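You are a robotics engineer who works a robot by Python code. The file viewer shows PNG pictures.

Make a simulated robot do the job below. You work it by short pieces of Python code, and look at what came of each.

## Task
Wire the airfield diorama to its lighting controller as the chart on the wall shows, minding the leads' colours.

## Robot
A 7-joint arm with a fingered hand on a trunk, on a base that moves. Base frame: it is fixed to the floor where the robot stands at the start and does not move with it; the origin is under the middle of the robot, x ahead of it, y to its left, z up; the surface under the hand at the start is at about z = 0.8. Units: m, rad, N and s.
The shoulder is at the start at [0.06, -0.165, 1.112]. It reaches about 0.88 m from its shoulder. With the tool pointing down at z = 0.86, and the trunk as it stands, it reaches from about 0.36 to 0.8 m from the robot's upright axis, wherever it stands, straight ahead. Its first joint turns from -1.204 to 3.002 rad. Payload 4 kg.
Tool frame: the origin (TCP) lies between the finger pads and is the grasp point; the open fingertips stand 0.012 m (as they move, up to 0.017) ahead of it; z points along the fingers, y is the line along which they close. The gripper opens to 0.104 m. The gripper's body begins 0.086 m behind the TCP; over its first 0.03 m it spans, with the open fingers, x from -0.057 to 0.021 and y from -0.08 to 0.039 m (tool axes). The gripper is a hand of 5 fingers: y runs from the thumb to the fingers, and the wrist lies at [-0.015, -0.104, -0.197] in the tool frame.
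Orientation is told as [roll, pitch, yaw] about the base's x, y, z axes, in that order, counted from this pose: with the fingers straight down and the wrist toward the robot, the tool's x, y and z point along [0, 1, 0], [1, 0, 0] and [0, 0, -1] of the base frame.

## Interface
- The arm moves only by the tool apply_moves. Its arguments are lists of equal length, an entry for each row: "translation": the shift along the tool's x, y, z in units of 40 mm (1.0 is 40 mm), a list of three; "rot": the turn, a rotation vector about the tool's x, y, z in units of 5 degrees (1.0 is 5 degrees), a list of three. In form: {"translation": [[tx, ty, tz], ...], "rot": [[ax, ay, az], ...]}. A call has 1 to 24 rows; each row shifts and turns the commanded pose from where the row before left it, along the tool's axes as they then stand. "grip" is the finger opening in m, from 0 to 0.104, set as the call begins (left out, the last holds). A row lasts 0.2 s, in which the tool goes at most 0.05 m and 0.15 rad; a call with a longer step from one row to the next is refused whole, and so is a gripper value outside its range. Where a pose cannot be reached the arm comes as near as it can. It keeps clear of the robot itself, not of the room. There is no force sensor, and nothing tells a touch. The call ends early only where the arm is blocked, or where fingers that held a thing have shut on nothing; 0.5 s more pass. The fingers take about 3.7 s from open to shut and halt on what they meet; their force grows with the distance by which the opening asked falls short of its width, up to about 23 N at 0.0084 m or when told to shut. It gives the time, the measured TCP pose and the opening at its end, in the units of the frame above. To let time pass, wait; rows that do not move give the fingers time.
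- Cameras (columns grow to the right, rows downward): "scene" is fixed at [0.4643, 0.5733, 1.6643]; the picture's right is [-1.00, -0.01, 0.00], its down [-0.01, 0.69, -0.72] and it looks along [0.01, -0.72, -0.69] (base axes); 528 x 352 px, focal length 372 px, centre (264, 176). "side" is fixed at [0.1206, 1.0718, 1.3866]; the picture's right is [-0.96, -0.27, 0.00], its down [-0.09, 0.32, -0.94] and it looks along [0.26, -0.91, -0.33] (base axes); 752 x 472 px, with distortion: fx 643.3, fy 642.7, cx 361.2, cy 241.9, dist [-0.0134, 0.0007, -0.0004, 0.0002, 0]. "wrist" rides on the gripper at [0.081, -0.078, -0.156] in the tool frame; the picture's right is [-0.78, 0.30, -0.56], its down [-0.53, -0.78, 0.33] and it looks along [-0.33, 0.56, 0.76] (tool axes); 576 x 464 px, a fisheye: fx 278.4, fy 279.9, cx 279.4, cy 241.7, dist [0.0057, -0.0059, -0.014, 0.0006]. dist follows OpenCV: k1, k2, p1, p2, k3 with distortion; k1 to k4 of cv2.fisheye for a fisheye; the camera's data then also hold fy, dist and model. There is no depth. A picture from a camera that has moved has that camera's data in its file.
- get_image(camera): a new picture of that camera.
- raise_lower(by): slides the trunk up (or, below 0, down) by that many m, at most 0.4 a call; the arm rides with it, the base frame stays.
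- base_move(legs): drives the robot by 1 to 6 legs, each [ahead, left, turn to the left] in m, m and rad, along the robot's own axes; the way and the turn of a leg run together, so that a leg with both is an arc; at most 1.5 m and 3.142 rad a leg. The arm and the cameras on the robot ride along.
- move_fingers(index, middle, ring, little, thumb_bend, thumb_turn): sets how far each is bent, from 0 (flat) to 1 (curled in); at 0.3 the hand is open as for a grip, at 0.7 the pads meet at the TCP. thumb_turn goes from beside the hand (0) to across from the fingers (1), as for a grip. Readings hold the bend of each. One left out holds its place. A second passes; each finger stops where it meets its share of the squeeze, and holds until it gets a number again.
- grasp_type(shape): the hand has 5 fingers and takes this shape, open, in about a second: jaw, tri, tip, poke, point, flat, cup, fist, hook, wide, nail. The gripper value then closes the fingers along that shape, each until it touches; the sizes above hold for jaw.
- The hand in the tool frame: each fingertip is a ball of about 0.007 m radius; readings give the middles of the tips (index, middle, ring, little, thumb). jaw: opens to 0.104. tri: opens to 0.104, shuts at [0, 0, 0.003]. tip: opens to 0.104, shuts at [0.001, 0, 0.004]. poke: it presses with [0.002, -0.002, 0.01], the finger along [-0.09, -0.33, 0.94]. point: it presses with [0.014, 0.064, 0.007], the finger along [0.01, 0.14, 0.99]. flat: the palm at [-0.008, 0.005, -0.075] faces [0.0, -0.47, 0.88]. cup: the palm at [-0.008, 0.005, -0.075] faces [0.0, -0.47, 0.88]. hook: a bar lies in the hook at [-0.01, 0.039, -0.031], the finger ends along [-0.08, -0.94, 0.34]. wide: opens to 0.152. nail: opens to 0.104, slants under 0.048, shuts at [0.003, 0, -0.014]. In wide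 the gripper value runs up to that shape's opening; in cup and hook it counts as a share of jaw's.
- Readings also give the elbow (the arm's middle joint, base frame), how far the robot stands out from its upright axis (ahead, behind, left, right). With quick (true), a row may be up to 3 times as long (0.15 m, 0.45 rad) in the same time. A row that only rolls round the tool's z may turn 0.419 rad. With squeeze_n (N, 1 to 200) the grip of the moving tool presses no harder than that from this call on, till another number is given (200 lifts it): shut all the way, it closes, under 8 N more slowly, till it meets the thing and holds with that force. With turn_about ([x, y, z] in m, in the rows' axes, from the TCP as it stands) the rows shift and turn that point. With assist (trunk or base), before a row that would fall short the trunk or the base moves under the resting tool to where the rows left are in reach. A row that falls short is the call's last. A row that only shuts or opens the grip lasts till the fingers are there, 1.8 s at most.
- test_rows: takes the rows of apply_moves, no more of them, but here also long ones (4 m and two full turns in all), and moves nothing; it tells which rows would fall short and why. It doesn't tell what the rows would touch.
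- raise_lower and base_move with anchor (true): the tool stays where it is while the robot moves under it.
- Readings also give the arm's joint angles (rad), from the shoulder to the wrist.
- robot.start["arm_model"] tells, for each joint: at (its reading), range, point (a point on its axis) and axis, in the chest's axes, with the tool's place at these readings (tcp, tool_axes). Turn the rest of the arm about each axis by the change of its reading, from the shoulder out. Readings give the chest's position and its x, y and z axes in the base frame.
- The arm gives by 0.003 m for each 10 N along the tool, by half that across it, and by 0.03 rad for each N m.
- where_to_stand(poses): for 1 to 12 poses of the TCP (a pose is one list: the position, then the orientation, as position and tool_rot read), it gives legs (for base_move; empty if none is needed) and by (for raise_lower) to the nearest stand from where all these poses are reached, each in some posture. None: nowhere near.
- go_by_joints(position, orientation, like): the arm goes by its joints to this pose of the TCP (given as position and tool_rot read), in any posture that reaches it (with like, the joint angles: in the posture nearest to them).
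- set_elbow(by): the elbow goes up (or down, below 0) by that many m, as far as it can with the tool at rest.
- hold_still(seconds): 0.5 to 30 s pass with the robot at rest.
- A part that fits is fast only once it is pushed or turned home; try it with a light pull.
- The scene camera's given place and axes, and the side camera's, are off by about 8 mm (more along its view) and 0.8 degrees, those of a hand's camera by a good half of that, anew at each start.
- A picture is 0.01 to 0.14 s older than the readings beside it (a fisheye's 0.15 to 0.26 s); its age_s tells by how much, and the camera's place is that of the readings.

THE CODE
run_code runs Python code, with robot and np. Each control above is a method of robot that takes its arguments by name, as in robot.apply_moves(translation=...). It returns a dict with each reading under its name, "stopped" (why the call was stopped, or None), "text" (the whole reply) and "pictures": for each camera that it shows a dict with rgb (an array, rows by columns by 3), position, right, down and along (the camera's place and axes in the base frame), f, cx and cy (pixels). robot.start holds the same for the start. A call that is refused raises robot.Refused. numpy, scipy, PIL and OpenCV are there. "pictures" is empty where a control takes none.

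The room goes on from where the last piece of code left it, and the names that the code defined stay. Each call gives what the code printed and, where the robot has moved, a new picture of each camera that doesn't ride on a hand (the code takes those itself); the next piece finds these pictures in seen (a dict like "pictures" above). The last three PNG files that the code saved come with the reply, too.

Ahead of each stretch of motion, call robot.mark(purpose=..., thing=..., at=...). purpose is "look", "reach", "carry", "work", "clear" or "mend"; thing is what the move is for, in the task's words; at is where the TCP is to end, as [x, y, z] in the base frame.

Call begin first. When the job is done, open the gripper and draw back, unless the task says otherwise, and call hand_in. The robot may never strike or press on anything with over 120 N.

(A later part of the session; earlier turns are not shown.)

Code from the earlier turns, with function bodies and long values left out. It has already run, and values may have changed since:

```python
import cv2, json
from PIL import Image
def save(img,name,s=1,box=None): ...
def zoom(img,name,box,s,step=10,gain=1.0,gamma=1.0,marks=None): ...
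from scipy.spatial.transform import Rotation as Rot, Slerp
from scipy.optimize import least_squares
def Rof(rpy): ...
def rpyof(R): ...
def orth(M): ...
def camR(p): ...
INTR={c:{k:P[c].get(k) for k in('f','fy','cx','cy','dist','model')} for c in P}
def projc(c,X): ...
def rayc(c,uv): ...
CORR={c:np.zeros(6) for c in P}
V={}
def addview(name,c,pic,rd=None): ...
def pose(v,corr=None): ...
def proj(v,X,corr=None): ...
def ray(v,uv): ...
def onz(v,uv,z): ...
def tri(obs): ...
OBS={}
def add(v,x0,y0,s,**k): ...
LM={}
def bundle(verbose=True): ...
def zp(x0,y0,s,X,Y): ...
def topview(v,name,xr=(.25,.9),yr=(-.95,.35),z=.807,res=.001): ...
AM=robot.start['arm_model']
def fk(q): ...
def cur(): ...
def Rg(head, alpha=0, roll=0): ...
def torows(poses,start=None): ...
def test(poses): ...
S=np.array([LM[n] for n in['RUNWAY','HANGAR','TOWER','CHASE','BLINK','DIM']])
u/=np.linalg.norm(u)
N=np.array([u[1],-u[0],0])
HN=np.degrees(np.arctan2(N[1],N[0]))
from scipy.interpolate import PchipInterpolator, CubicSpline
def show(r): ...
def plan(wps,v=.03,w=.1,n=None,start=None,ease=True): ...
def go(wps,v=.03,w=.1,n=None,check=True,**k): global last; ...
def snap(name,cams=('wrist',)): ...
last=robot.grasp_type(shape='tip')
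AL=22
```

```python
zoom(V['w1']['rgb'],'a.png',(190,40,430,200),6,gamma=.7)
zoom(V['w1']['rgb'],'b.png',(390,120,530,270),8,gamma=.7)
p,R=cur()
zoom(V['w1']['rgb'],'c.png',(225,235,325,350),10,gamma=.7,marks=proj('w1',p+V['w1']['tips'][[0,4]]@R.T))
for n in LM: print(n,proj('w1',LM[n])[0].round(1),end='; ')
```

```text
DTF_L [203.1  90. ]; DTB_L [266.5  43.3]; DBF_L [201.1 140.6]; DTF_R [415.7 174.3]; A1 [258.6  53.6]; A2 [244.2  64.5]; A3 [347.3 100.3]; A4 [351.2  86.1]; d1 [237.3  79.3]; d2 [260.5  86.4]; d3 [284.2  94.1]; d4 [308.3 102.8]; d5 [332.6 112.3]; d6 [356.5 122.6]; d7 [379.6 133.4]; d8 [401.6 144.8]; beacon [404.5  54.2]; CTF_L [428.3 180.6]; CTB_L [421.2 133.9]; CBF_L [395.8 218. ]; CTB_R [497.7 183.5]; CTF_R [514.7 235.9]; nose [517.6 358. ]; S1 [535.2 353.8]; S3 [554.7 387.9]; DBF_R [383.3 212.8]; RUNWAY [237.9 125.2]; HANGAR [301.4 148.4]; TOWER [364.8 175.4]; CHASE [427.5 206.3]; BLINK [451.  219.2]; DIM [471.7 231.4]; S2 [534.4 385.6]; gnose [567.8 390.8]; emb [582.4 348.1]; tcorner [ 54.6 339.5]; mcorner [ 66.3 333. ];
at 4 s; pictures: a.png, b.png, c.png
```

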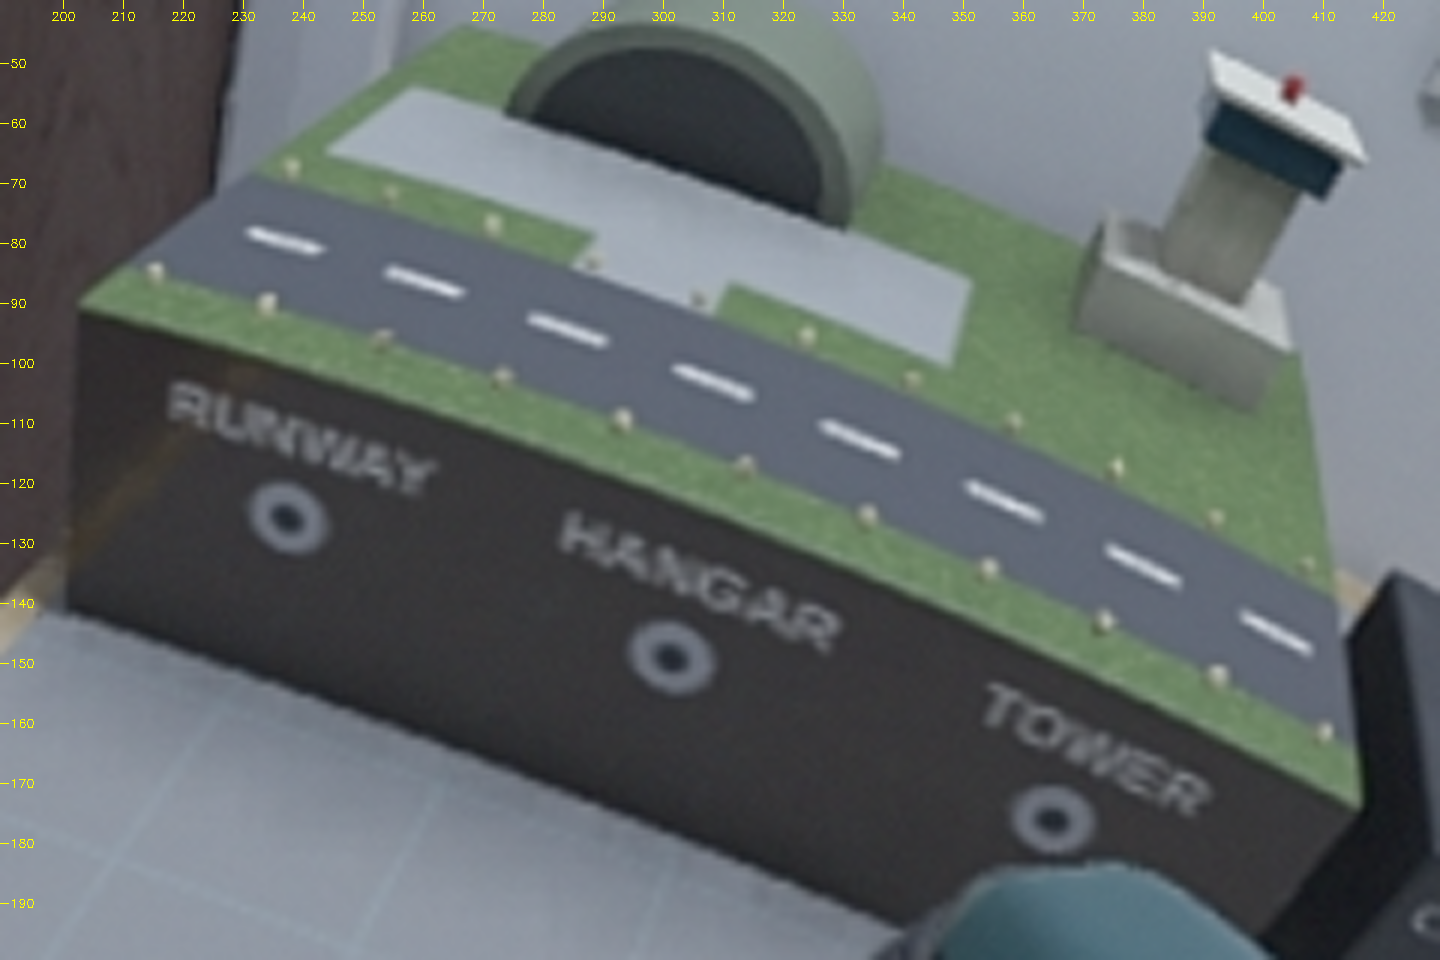

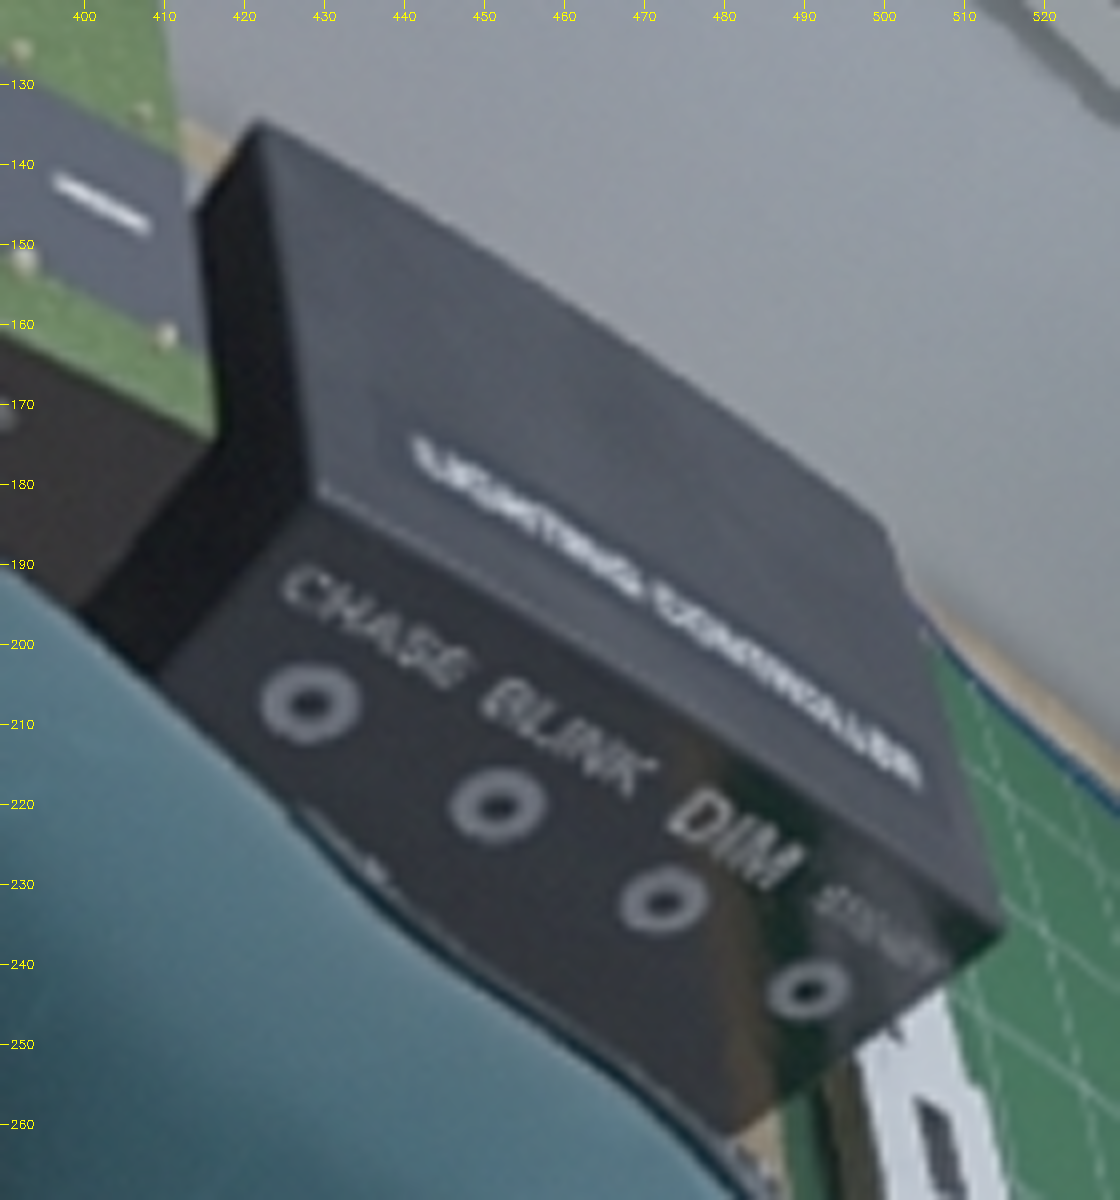

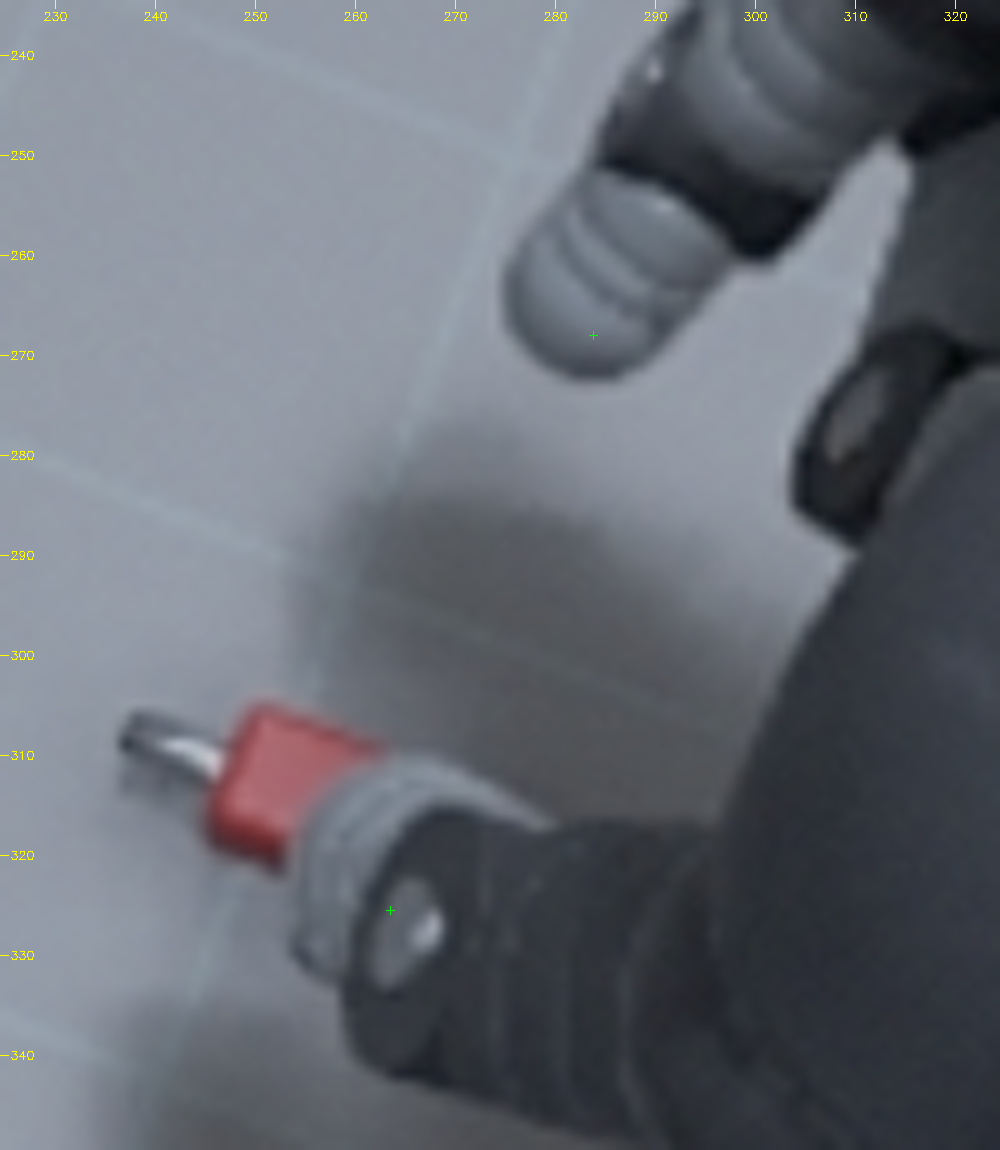

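```python
add('w1',190,40,6,DTF_L=(79,304),DBF_L=(66,609),DTF_R=(1361,810),A1=(413,85),A2=(325,152),A3=(950,368),A4=(973,282),d1=(285,240),d2=(424,283),d3=(568,330),d4=(712,383),d5=(860,439),d6=(1003,501),d7=(1143,566),d8=(1276,633),beacon=(1292,90),RUNWAY=(288,518),HANGAR=(671,657),TOWER=(1052,819))
add('w1',390,120,8,CTF_L=(313,491),CTB_L=(258,117),CTB_R=(882,519),CTF_R=(1005,932),CHASE=(310,704),BLINK=(498,805),DIM=(663,900),STEADY=(809,989))
add('w1',0,0,2,tcorner=(110,682),mcorner=(133,670))
print(V['w1']['tips'],V['w1']['tp'])
def tipsw(v): return V[v]['tp']+V[v]['tips']@V[v]['tR'].T
for v in['w0','w1']:
    print(V[v]['tR'].T@(V[v]['p']-V[v]['tp']));print(V[v]['tR'].T@V[v]['R'])
bundle()
zoom(V['w0']['rgb'],'a.png',(220,190,350,400),6,gamma=.7,marks=proj('w0',tipsw('w0')))
zoom(V['w1_side']['rgb'],'b.png',(320,280,400,380),11,gamma=.7,marks=proj('w1_side',tipsw('w1')))
zoom(V['w1_scene']['rgb'],'c.png',(250,230,320,310),13,gamma=.7,marks=proj('w1_scene',tipsw('w1')))
```

```text
[[-0.0006  0.0228  0.0046]
 [-0.0094 -0.0037 -0.0477]
 [-0.0252 -0.0074 -0.055 ]
 [-0.0358 -0.0085 -0.0605]
 [-0.0002 -0.0239  0.0038]] [0.4038 0.1024 0.8669]
[ 0.0822 -0.0777 -0.1565]
[[-0.7762 -0.5347 -0.334 ]
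 [ 0.2949 -0.7762  0.5572]
 [-0.5572  0.334   0.7602]]
[ 0.0807 -0.0781 -0.1568]
[[-0.7767 -0.5352 -0.3321]
 [ 0.2978 -0.7767  0.5551]
 [-0.555   0.3323  0.7626]]
DTF_L [0.6034 0.2328 0.8812] {'scene': 0.3, 'side': 0.2, 'w0': 0.3, 'w1': 0.1}
DTB_L [0.8185 0.2055 0.8822] {'scene': 0.1, 'side': 0.1, 'w0': 0.1}
DBF_L [0.6047 0.2327 0.8038] {'scene': 0.3, 'side': 0.1, 'w0': 0.0, 'w1': 0.1}
DTF_R [ 0.5708 -0.0232  0.8812] {'scene': 0.5, 'side': 0.3, 'w0': 0.2, 'w1': 0.2}
A1 [0.7529 0.204  0.8832] {'scene': 0.2, 'side': 0.3, 'w0': 0.3, 'w1': 0.1}
A2 [0.6975 0.211  0.8823] {'scene': 0.1, 'side': 0.0, 'w0': 0.2, 'w1': 0.2}
A3 [0.6786 0.0621 0.8824] {'scene': 0.1, 'side': 0.3, 'w0': 0.2, 'w1': 0.1}
A4 [0.735  0.0549 0.8825] {'scene': 0.0, 'side': 0.2, 'w0': 0.1, 'w1': 0.1}
d1 [0.6462 0.2048 0.8822] {'scene': 0.1, 'side': 0.1, 'w0': 0.1, 'w1': 0.1}
d2 [0.6421 0.1739 0.882 ] {'scene': 0.2, 'side': 0.0, 'w0': 0.1, 'w1': 0.1}
d3 [0.6383 0.1431 0.882 ] {'scene': 0.0, 'side': 0.1, 'w0': 0.1, 'w1': 0.0}
d4 [0.6343 0.1126 0.882 ] {'scene': 0.1, 'side': 0.1, 'w0': 0.0, 'w1': 0.1}
d5 [0.6299 0.0818 0.8826] {'scene': 0.1, 'side': 0.0, 'w0': 0.1, 'w1': 0.1}
d6 [0.626  0.0511 0.8826] {'scene': 0.1, 'side': 0.3, 'w0': 0.3, 'w1': 0.0}
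d7 [0.6221 0.0202 0.8826] {'scene': 0.0, 'side': 0.0, 'w0': 0.1, 'w1': 0.0}
d8 [ 0.6184 -0.0107  0.8823] {'scene': 0.0, 'side': 0.1, 'w0': 0.1, 'w1': 0.1}
beacon [0.7454 0.0011 0.9633] {'scene': 0.1, 'side': 0.2, 'w0': 0.1, 'w1': 0.2}
CTF_L [ 0.5689 -0.0406  0.8815] {'scene': 0.2, 'side': 0.3, 'w0': 0.3, 'w1': 0.2}
CTB_L [ 0.6742 -0.054   0.8823] {'scene': 0.3, 'side': 0.2, 'w0': 0.1, 'w1': 0.0}
CBF_L [ 0.5697 -0.0413  0.8055] {'scene': 0.1, 'side': 0.2, 'w0': 0.2}
CTB_R [ 0.6532 -0.2147  0.8832] {'scene': 0.8, 'side': 0.1, 'w1': 0.5}
CTF_R [ 0.548  -0.2038  0.8819] {'scene': 0.5, 'side': 0.1, 'w1': 0.2}
nose [ 0.3959 -0.2542  0.8203] {'scene': 0.2, 'side': 0.1, 'w0': 0.1}
S1 [ 0.4067 -0.3427  0.8099] {'scene': 0.2, 'side': 0.2, 'w0': 0.1}
S3 [ 0.3361 -0.4525  0.8095] {'scene': 0.1, 'side': 0.0, 'w0': 0.1}
DBF_R [ 0.5715 -0.0221  0.805 ] {'side': 0.1, 'w0': 0.1}
RUNWAY [0.5971 0.1844 0.8474] {'side': 0.2, 'w0': 0.1, 'w1': 0.1}
HANGAR [0.5869 0.1055 0.8475] {'side': 0.1, 'w0': 0.0, 'w1': 0.0}
TOWER [0.5769 0.0264 0.8476] {'side': 0.1, 'w0': 0.2, 'w1': 0.1}
CHASE [ 0.5652 -0.0633  0.8478] {'side': 0.2, 'w0': 0.2, 'w1': 0.2}
BLINK [ 0.5602 -0.1027  0.848 ] {'side': 0.1, 'w0': 0.1, 'w1': 0.1}
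DIM [ 0.5551 -0.1422  0.8481] {'side': 0.1, 'w0': 0.1, 'w1': 0.1}
STEADY [ 0.55   -0.1819  0.8484] {'side': 0.1, 'w1': 0.1}
S2 [ 0.3518 -0.3379  0.8092] {'side': 0.1, 'w0': 0.1}
gnose [ 0.3149 -0.5747  0.8078] {'side': 0.0, 'w0': 0.0}
emb [ 0.415  -0.711   0.8176] {'side': 0.0, 'w0': 0.0}
tcorner [0.3195 0.2837 0.8007] {'side': 0.3, 'w0': 0.4, 'w1': 0.1}
mcorner [0.3304 0.2723 0.8025] {'side': 0.2, 'w0': 0.2, 'w1': 0.2}
{'scene': array([ 0.0033,  0.0034, -0.009 ,  0.0056,  0.0178, -0.0118]), 'side': array([ 0.0003,  0.0008,  0.0049,  0.0022, -0.0021,  0.0074]), 'wrist': array([ 0.0008, -0.0007,  0.001 , -0.0007, -0.0072,  0.0016])}
at 4 s; pictures: a.png, b.png, c.png
```

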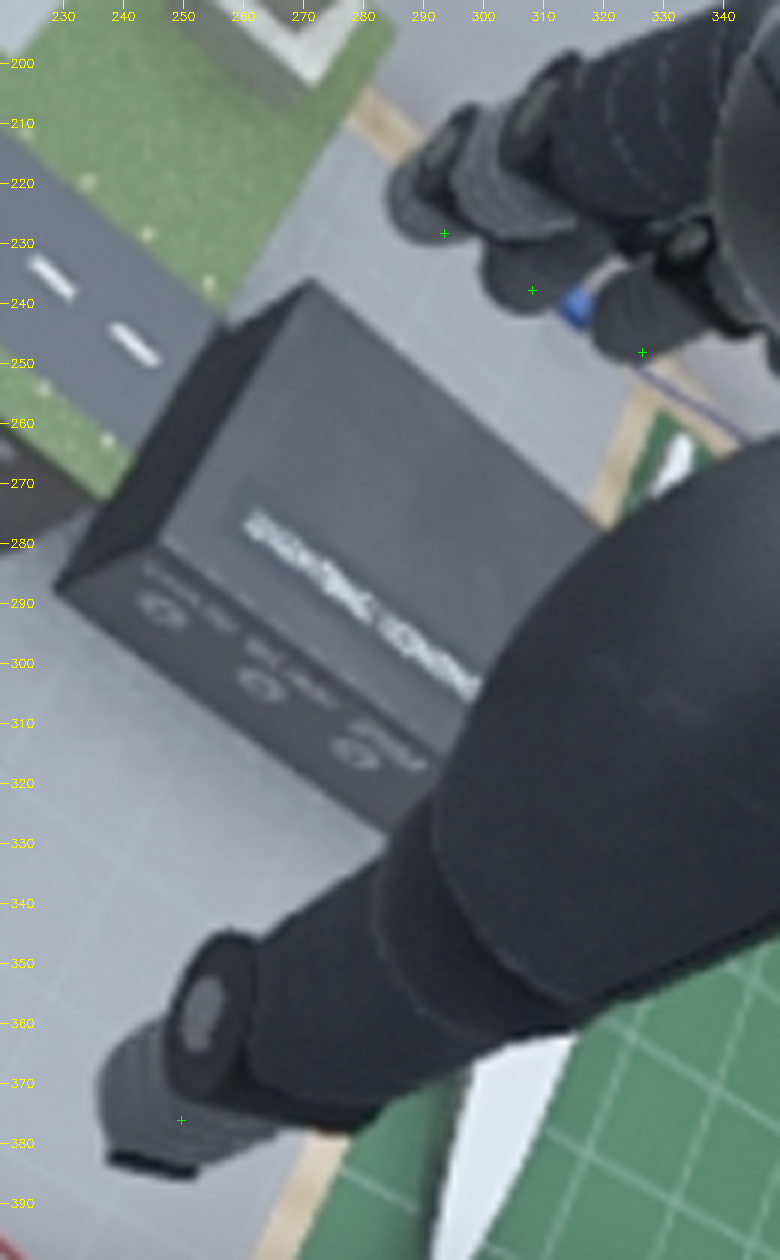

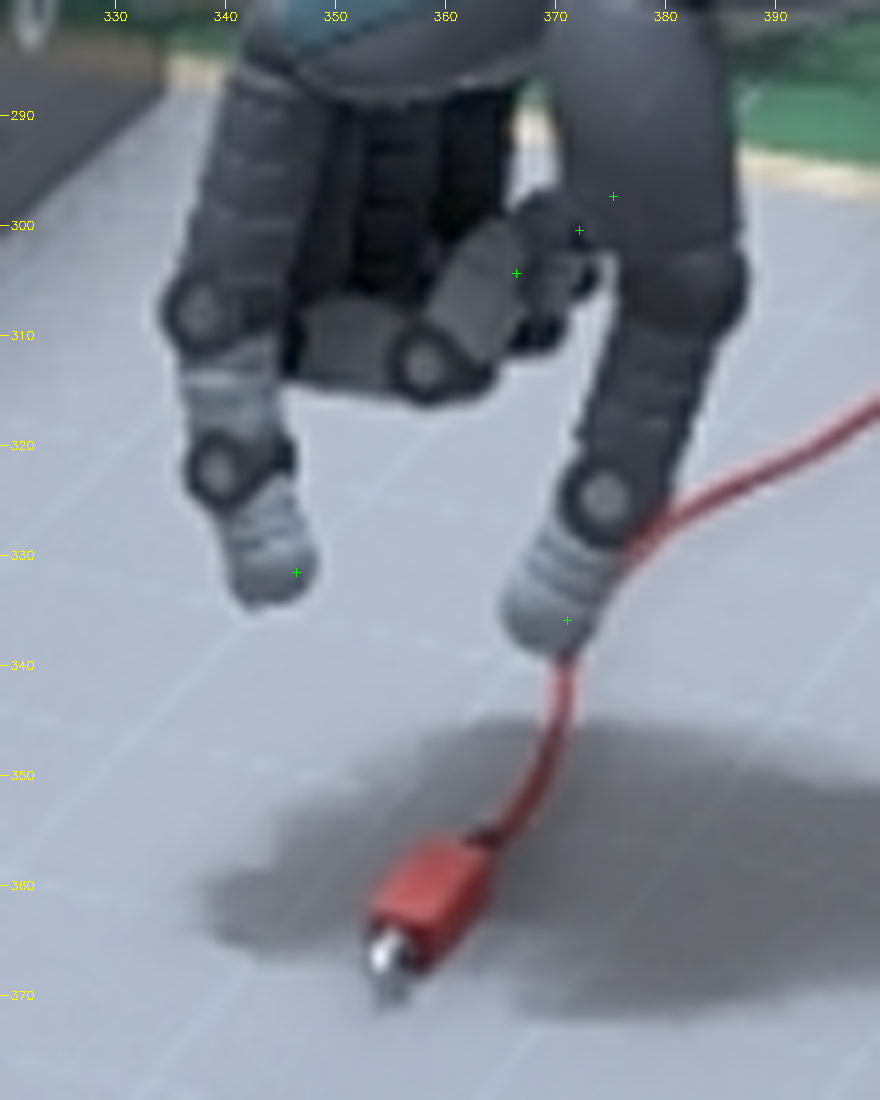

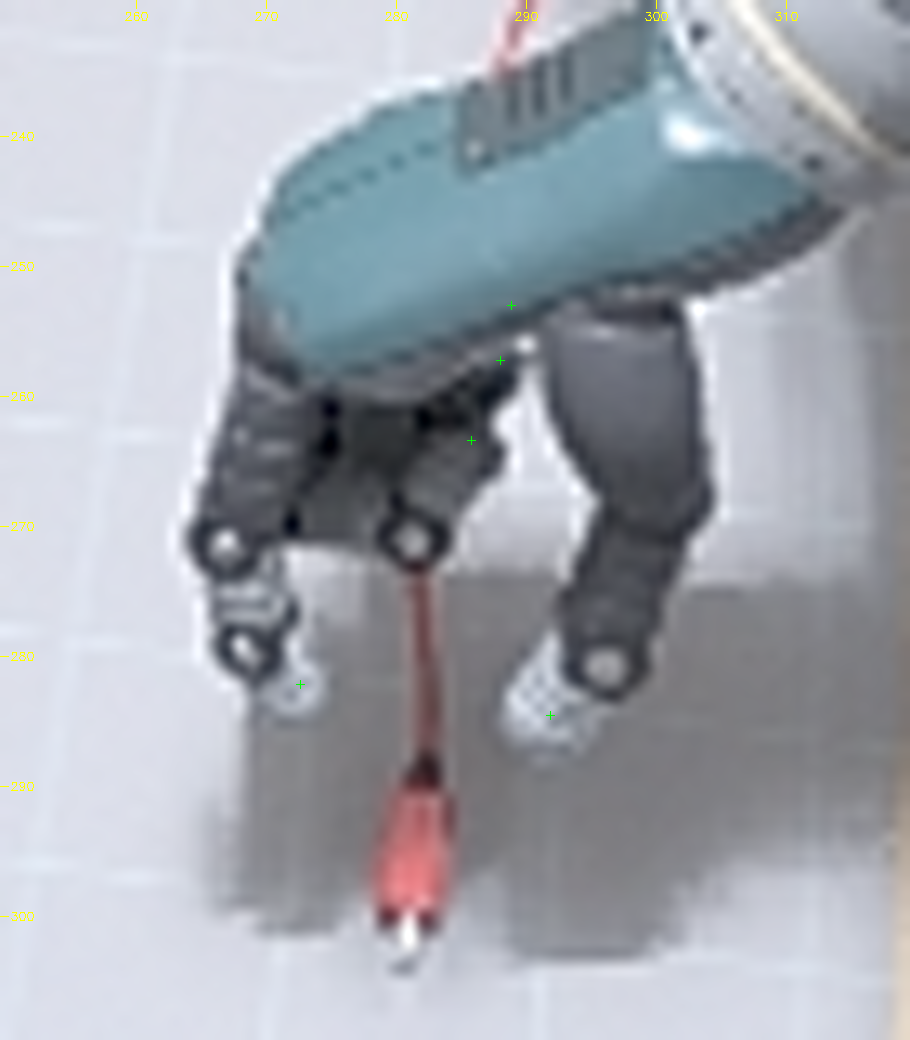

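```python
TIP=[]  # (view, pose view, finger, uv)
for v,pv,z,d in [('w0','w0',(220,190,6),{0:(438,194),1:(532,265),2:(641,313),4:(168,1092)}),('w1','w1',(225,235,10),{0:(595,288),4:(405,872)}),('w1_side','w1',(320,280,11),{0:(272,562),4:(550,610)}),('w1_scene','w1',(250,230,13),{0:(292,682),4:(545,712)})]:
    for f,xy in d.items(): TIP.append((v,pv,f,zp(*z,*xy)))
DV={}
def pose(v,corr=None,dv=None):
    w=V[v];d=(corr or CORR)[w['c']];p,R=w['p'],w['R']
    e=(DV if dv is None else dv).get(v)
    if e is not None:
        Q=Rot.from_rotvec(e[3:]).as_matrix();p=w['tp']+Q@(p-w['tp'])+e[:3];R=Q@R
    return p+R@d[:3], R@Rot.from_rotvec(d[3:]).as_matrix()
def proj(v,X,corr=None,dv=None):
    p,R=pose(v,corr,dv);return projc(V[v]['c'],(np.atleast_2d(X)-p)@R)
def mount():
    ws=[w for w in V.values() if w['c']=='wrist']
    return np.mean([w['tR'].T@(w['p']-w['tp']) for w in ws]+[np.array([.081,-.078,-.156])]*3,0),orth(np.mean([w['tR'].T@w['R'] for w in ws],0))
MP,MR=mount()
def toolpose(v,dv=None):
    p,R=pose(v,{'wrist':np.zeros(6)},dv);tR=R@MR.T;return p-tR@MP,tR
SOCK=['RUNWAY','HANGAR','TOWER','CHASE','BLINK','DIM','STEADY']
LEVEL=[SOCK,['d%d'%i for i in range(1,9)]+['A1','A2','A3','A4'],['S1','S2','S3']]
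def bundle(verbose=True):
    global MP,MR,N,U,HN
    MP,MR=mount()
    names=[n for n in OBS if len(OBS[n])>=2]
    X0=np.array([LM.get(n,tri(OBS[n])) for n in names]);cs=['scene','side','wrist']
    idx={v:[i for i,n in enumerate(names) if v in OBS[n]] for v in V};idx={v:i for v,i in idx.items() if i}
    uv={v:np.array([OBS[names[i]][v] for i in idx[v]]) for v in idx}
    wv=[v for v in idx if V[v]['c']=='wrist'];k=18+6*len(wv)
    sig={'scene':np.r_[.005,.005,.009,[.01]*3],'side':np.r_[.005,.005,.009,[.01]*3],'wrist':np.r_[.003,.003,.004,[.006]*3]}
    sv=np.r_[[.0006]*3,[.002]*3]
    def f(x):
        corr={c:x[6*i:6*i+6] for i,c in enumerate(cs)};dv={v:x[18+6*i:24+6*i] for i,v in enumerate(wv)};X=x[k:].reshape(-1,3)
        r=[corr[c]/sig[c] for c in cs];tp={}
        for v in wv:
            r.append(dv[v]/sv);p,R=tp[v]=toolpose(v,dv)
            r.append(np.r_[p-V[v]['tp'],Rot.from_matrix(R@V[v]['tR'].T).as_rotvec()]/sv)
        for v in idx: r.append(((proj(v,X[idx[v]],corr,dv)-uv[v])/.25).ravel())
        for v,pv,fi,o in TIP:
            p,R=tp[pv];r.append((proj(v,p+R@V[pv]['tips'][fi],corr,dv)[0]-o)/(1.5 if V[v]['c']=='wrist' else .6))
        for g in LEVEL:
            z=X[[names.index(n) for n in g],2];r.append((z-z.mean())/.0003)
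        return np.concatenate(r)
    s=least_squares(f,np.r_[np.concatenate([CORR[c] for c in cs]+[DV.get(v,np.zeros(6)) for v in wv]),X0.ravel()],loss='soft_l1',f_scale=2,x_scale=.001,max_nfev=30)
    for i,c in enumerate(cs): CORR[c]=s.x[6*i:6*i+6]
    for i,v in enumerate(wv): DV[v]=s.x[18+6*i:24+6*i]
    for n,X in zip(names,s.x[k:].reshape(-1,3)):
        LM[n]=X
        if verbose or n in SOCK: print(n,X,{v:round(float(np.linalg.norm(proj(v,X)[0]-o)),1) for v,o in OBS[n].items()})
    S=np.array([LM[n] for n in SOCK]);U=np.linalg.svd((S-S.mean(0))*[1,1,0])[2][0];U*=np.sign(U[1]);N=np.array([U[1],-U[0],0]);HN=np.degrees(np.arctan2(N[1],N[0]))
    print(CORR);print({v:DV[v]*1e3 for v in wv});print(HN,S@N,S@U)
    print('tips',[(v,fi,(proj(v,toolpose(pv)[0]+toolpose(pv)[1]@V[pv]['tips'][fi])[0]-o).round(1)) for v,pv,fi,o in TIP])
bundle()
# plug model
PL=dict(L=.028,W=.013,H=.011,pin=.009,r=.0024,boot=.01)
def plugpts(c,R):
    L,W,H,pin,r=[PL[k] for k in('L','W','H','pin','r')]   # origin: middle of the body's front face
    B=np.array([[x,y,z] for x in(0,-L) for y in(-W/2,W/2) for z in(-H/2,H/2)])
    E=[(B[i],B[j]) for i in range(8) for j in range(i) if np.sum(B[i]!=B[j])==1]
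    a=np.linspace(0,2*np.pi,13);C=np.c_[np.full(13,pin),r*np.cos(a),r*np.sin(a)]
    E+=[(C[i],C[i+1]) for i in range(12)]+[(np.array([pin,0,0]),np.array([-L-PL['boot'],0,0]))]
    return [(c+R@a,c+R@b) for a,b in E]
def Rp(head,pitch=0,roll=0): return Rot.from_euler('ZYX',[head,-pitch,roll],degrees=True).as_matrix()
def tile(v,X,half,size=450,segs=None,marks=None,gamma=.7):
    c=proj(v,X)[0];p,_=pose(v);h=half/np.linalg.norm(X-p)*INTR[V[v]['c']]['f'];s=size/(2*h)
    M=np.array([[s,0,size/2-s*c[0]],[0,s,size/2-s*c[1]]])
    im=cv2.warpAffine((V[v]['rgb']/255.).astype(np.float32)**gamma,M,(size,size),flags=cv2.INTER_CUBIC);im=(np.clip(im,0,1)*255).astype(np.uint8)
    T=lambda Y:tuple(int(round(t*16)) for t in M@np.r_[proj(v,Y)[0],1])
    for a,b in segs or []: cv2.line(im,T(a),T(b),(0,255,0),1,cv2.LINE_AA,4)
    for m in (marks if marks is not None else []): cv2.circle(im,T(m),48,(255,0,255),1,cv2.LINE_AA,4)
    cv2.putText(im,v,(4,14),0,.5,(255,255,0),1)
    return im
def overlay(name,views,c,R,half=.03,size=400,marks=None):
    X=c-R[:,0]*.008
    Image.fromarray(np.vstack([np.hstack([tile(v,X,half,size) for v in views]),np.hstack([tile(v,X,half,size,plugpts(c,R),marks) for v in views])])).save(name)
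tipA=tri({'w1':zp(225,235,10,124,729),'w0':zp(0,280,8,869,321)});print(tipA,onz('w1',zp(225,235,10,124,729),.809))
RA=Rp(82.5);cA=onz('w1',zp(225,235,10,124,729),.809)-RA[:,0]*PL['pin']
overlay('a.png',['w1','w0','w1_side','w1_scene'],cA,RA)
```

```text
DTF_L [0.602  0.2306 0.8791] {'scene': 0.3, 'side': 0.3, 'w0': 0.2, 'w1': 0.2}
DTB_L [0.8174 0.2024 0.8797] {'scene': 0.1, 'side': 0.1, 'w0': 0.2}
DBF_L [0.6032 0.2307 0.8014] {'scene': 0.4, 'side': 0.1, 'w0': 0.1, 'w1': 0.1}
DTF_R [ 0.5684 -0.026   0.8786] {'scene': 0.5, 'side': 0.2, 'w0': 0.2, 'w1': 0.2}
A1 [0.7521 0.201  0.8803] {'scene': 0.1, 'side': 0.4, 'w0': 0.3, 'w1': 0.3}
A2 [0.6963 0.2083 0.8799] {'scene': 0.1, 'side': 0.1, 'w0': 0.2, 'w1': 0.2}
A3 [0.6768 0.0591 0.8799] {'scene': 0.1, 'side': 0.3, 'w0': 0.2, 'w1': 0.2}
A4 [0.7332 0.0516 0.8799] {'scene': 0.0, 'side': 0.1, 'w0': 0.1, 'w1': 0.1}
d1 [0.6449 0.2024 0.8799] {'scene': 0.1, 'side': 0.0, 'w0': 0.1, 'w1': 0.1}
d2 [0.6405 0.1714 0.8798] {'scene': 0.2, 'side': 0.0, 'w0': 0.2, 'w1': 0.0}
d3 [0.6366 0.1406 0.8798] {'scene': 0.1, 'side': 0.1, 'w0': 0.1, 'w1': 0.1}
d4 [0.6324 0.11   0.8798] {'scene': 0.1, 'side': 0.0, 'w0': 0.0, 'w1': 0.2}
d5 [0.628 0.079 0.88 ] {'scene': 0.1, 'side': 0.1, 'w0': 0.1, 'w1': 0.1}
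d6 [0.6241 0.0483 0.88  ] {'scene': 0.1, 'side': 0.3, 'w0': 0.3, 'w1': 0.0}
d7 [0.62   0.0173 0.8799] {'scene': 0.0, 'side': 0.0, 'w0': 0.1, 'w1': 0.0}
d8 [ 0.616  -0.0136  0.8798] {'scene': 0.1, 'side': 0.2, 'w0': 0.1, 'w1': 0.1}
beacon [ 0.7437 -0.0026  0.9607] {'scene': 0.1, 'side': 0.2, 'w0': 0.1, 'w1': 0.2}
CTF_L [ 0.5664 -0.0435  0.8789] {'scene': 0.2, 'side': 0.3, 'w0': 0.3, 'w1': 0.2}
CTB_L [ 0.6719 -0.0574  0.8794] {'scene': 0.3, 'side': 0.2, 'w0': 0.2, 'w1': 0.0}
CBF_L [ 0.567  -0.0441  0.8027] {'scene': 0.1, 'side': 0.2, 'w0': 0.2}
CTB_R [ 0.6503 -0.2189  0.88  ] {'scene': 0.7, 'side': 0.2, 'w1': 0.5}
CTF_R [ 0.5447 -0.2073  0.8789] {'scene': 0.5, 'side': 0.1, 'w1': 0.2}
nose [ 0.3918 -0.2571  0.8175] {'scene': 0.2, 'side': 0.0, 'w0': 0.1}
S1 [ 0.4023 -0.3464  0.8065] {'scene': 0.2, 'side': 0.2, 'w0': 0.0}
S3 [ 0.3311 -0.4559  0.8065] {'scene': 0.1, 'side': 0.0, 'w0': 0.1}
DBF_R [ 0.5689 -0.0249  0.8022] {'side': 0.1, 'w0': 0.1}
RUNWAY [0.5954 0.1821 0.8451] {'side': 0.2, 'w0': 0.1, 'w1': 0.1}
HANGAR [0.5849 0.1031 0.8451] {'side': 0.1, 'w0': 0.0, 'w1': 0.0}
TOWER [0.5745 0.0238 0.8451] {'side': 0.1, 'w0': 0.2, 'w1': 0.1}
CHASE [ 0.5624 -0.0662  0.8451] {'side': 0.2, 'w0': 0.1, 'w1': 0.2}
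BLINK [ 0.5573 -0.1058  0.8451] {'side': 0.1, 'w0': 0.1, 'w1': 0.1}
DIM [ 0.5521 -0.1454  0.8451] {'side': 0.0, 'w0': 0.1, 'w1': 0.0}
STEADY [ 0.547  -0.1856  0.8451] {'side': 0.1, 'w1': 0.1}
S2 [ 0.3472 -0.3407  0.8064] {'side': 0.1, 'w0': 0.1}
gnose [ 0.3094 -0.5785  0.8045] {'side': 0.0, 'w0': 0.0}
emb [ 0.4093 -0.7162  0.8137] {'side': 0.0, 'w0': 0.0}
tcorner [0.3174 0.2831 0.799 ] {'side': 0.4, 'w0': 0.2, 'w1': 0.2}
mcorner [0.3283 0.2716 0.8008] {'side': 0.2, 'w0': 0.2, 'w1': 0.1}
{'scene': array([ 0.0019,  0.0035, -0.0079,  0.0058,  0.0223, -0.01  ]), 'side': array([-0.0016, -0.0003,  0.0038,  0.0002,  0.0023,  0.0075]), 'wrist': array([ 0.0014,  0.0022,  0.001 , -0.0034, -0.007 ,  0.0054])}
{'w0': array([-0.1198, -0.1771, -0.2321,  0.2702,  0.5748,  0.6836]), 'w1': array([ 0.0812, -0.065 , -0.0799,  0.1425, -0.1476, -0.9643])}
-7.511611573699802 [0.5665 0.5664 0.5664 0.5662 0.5664 0.5664 0.5666] [ 0.2584  0.1787  0.0987  0.0079 -0.032  -0.072  -0.1125]
tips [('w0', 0, array([-0.1,  0.9])), ('w0', 1, array([-1. , -1.2])), ('w0', 2, array([-0.7,  1.1])), ('w0', 4, array([ 0.8, -1.1])), ('w1', 0, array([0.9, 0.5])), ('w1', 4, array([-0.3, -0.4])), ('w1_side', 0, array([ 0.8, -0. ])), ('w1_side', 4, array([ 0.1, -0. ])), ('w1_scene', 0, array([-0.1,  0.2])), ('w1_scene', 4, array([-0.3,  0.2]))]
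[0.4034 0.1258 0.8054] [0.4023 0.1261 0.809 ]
at 4 s; pictures: a.png
```

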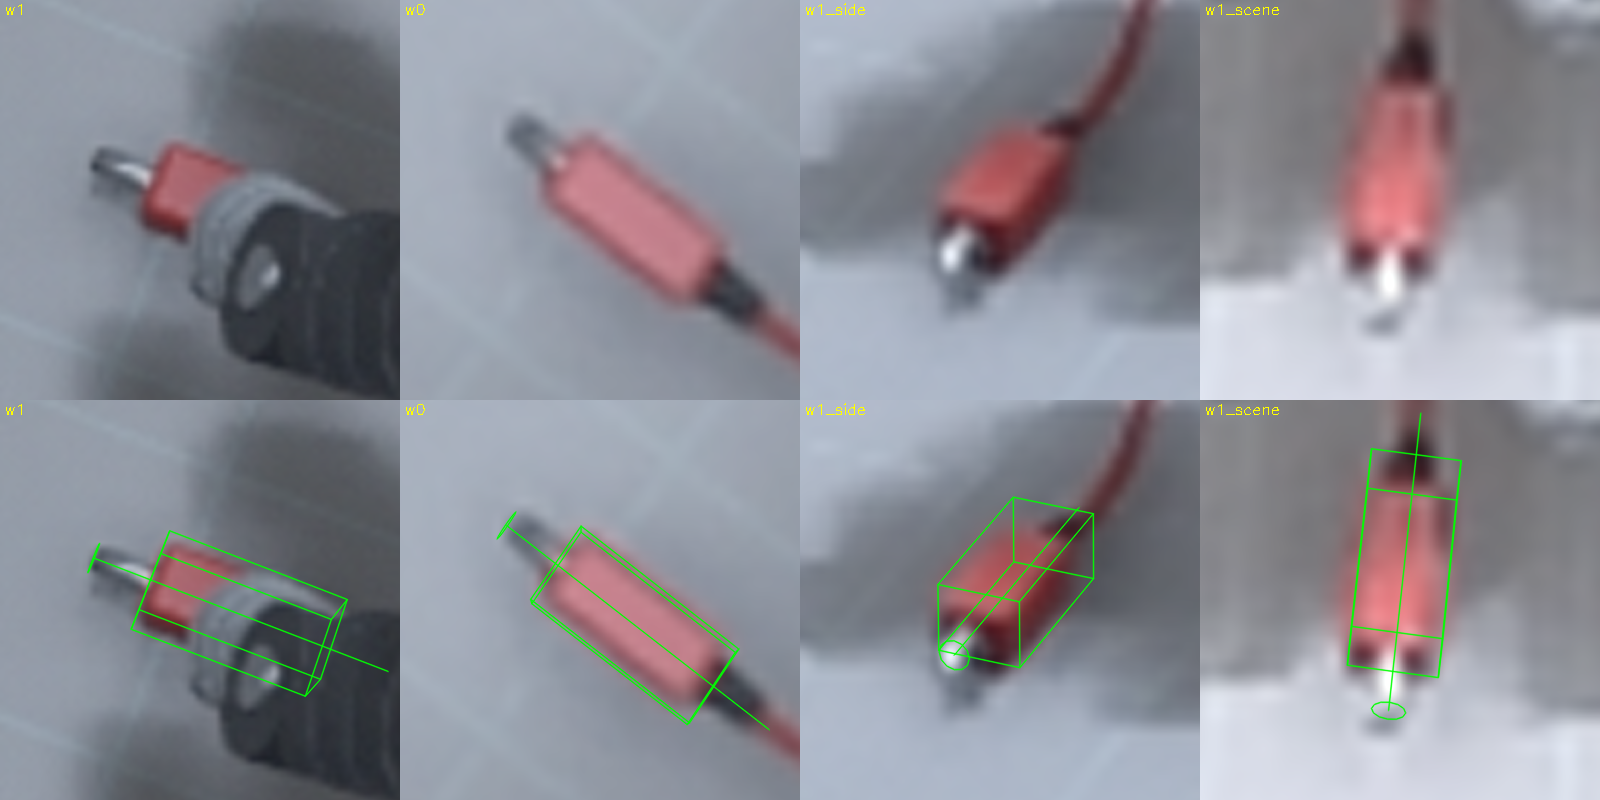

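```python
PL.update(L=.026,W=.012,H=.011,pin=.009,r=.0023)
cA=onz('w1',zp(225,235,10,127,731),.8065)-RA[:,0]*PL['pin'];print(cA)
overlay('a.png',['w1','w0','w1_side','w1_scene'],cA,RA,half=.022)
```

```text
[0.4018 0.1168 0.8065]
at 4 s; pictures: a.png
```

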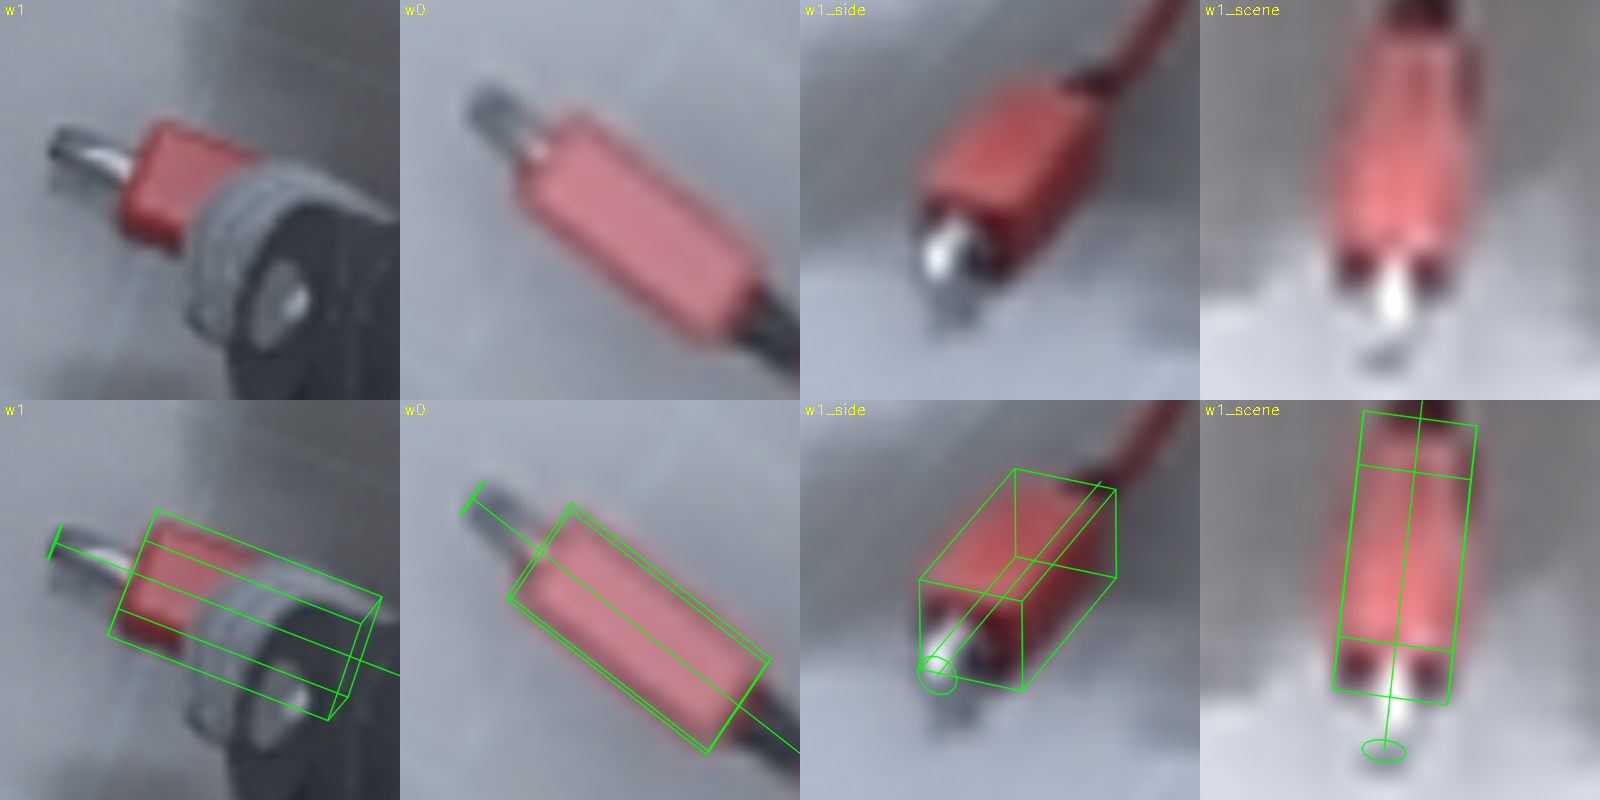

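```python
PINCH=np.array([0,-.0005,.004])
def grasp_pose(c,head,zt,back=.015,al=None,roll=0):
    R=Rg(head,AL if al is None else al,roll);g=np.array(c)-Rp(head)[:,0]*back;g[2]=zt
    return g-R@PINCH,R
gp=grasp_pose(cA,82.5,.8092);print(gp[0])
go([gp],v=.015)
snap('w2',('wrist','scene','side'))
print(toolpose('w2')[0],V['w2']['tp'])
overlay('a.png',['w2','w2_side','w2_scene'],cA,RA,half=.04,size=500,marks=tipsw('w2')[[0,4]])
```

```text
[0.4002 0.1004 0.8129]
t 5.3 pos [0.4004, 0.0999, 0.8125] rot [0.381, 0.001, -0.134] grip 0.0307 stopped None
 q [1.304, 0.396, -1.782, 2.253, -2.698, 1.515, -0.927] elbow [0.3652, -0.2766, 1.025] chest [0.0013, -0.0014, 1.1131]
 bend [0.57, 0.93, 0.95, 0.96, 0.58, 1.0] tips [[-0.0006, 0.0228, 0.0046], [-0.0094, -0.0037, -0.0477], [-0.0252, -0.0074, -0.055], [-0.0358, -0.0085, -0.0605], [-0.0002, -0.0239, 0.0038]]
 rows 5 err mm [ 0.2333 -0.5103 -0.4087] deg [-0.1612  0.0793 -0.1775]
[0.4009 0.101  0.8124] [0.4004 0.0999 0.8125]
at 5 s; pictures: scene, side, a.png
```

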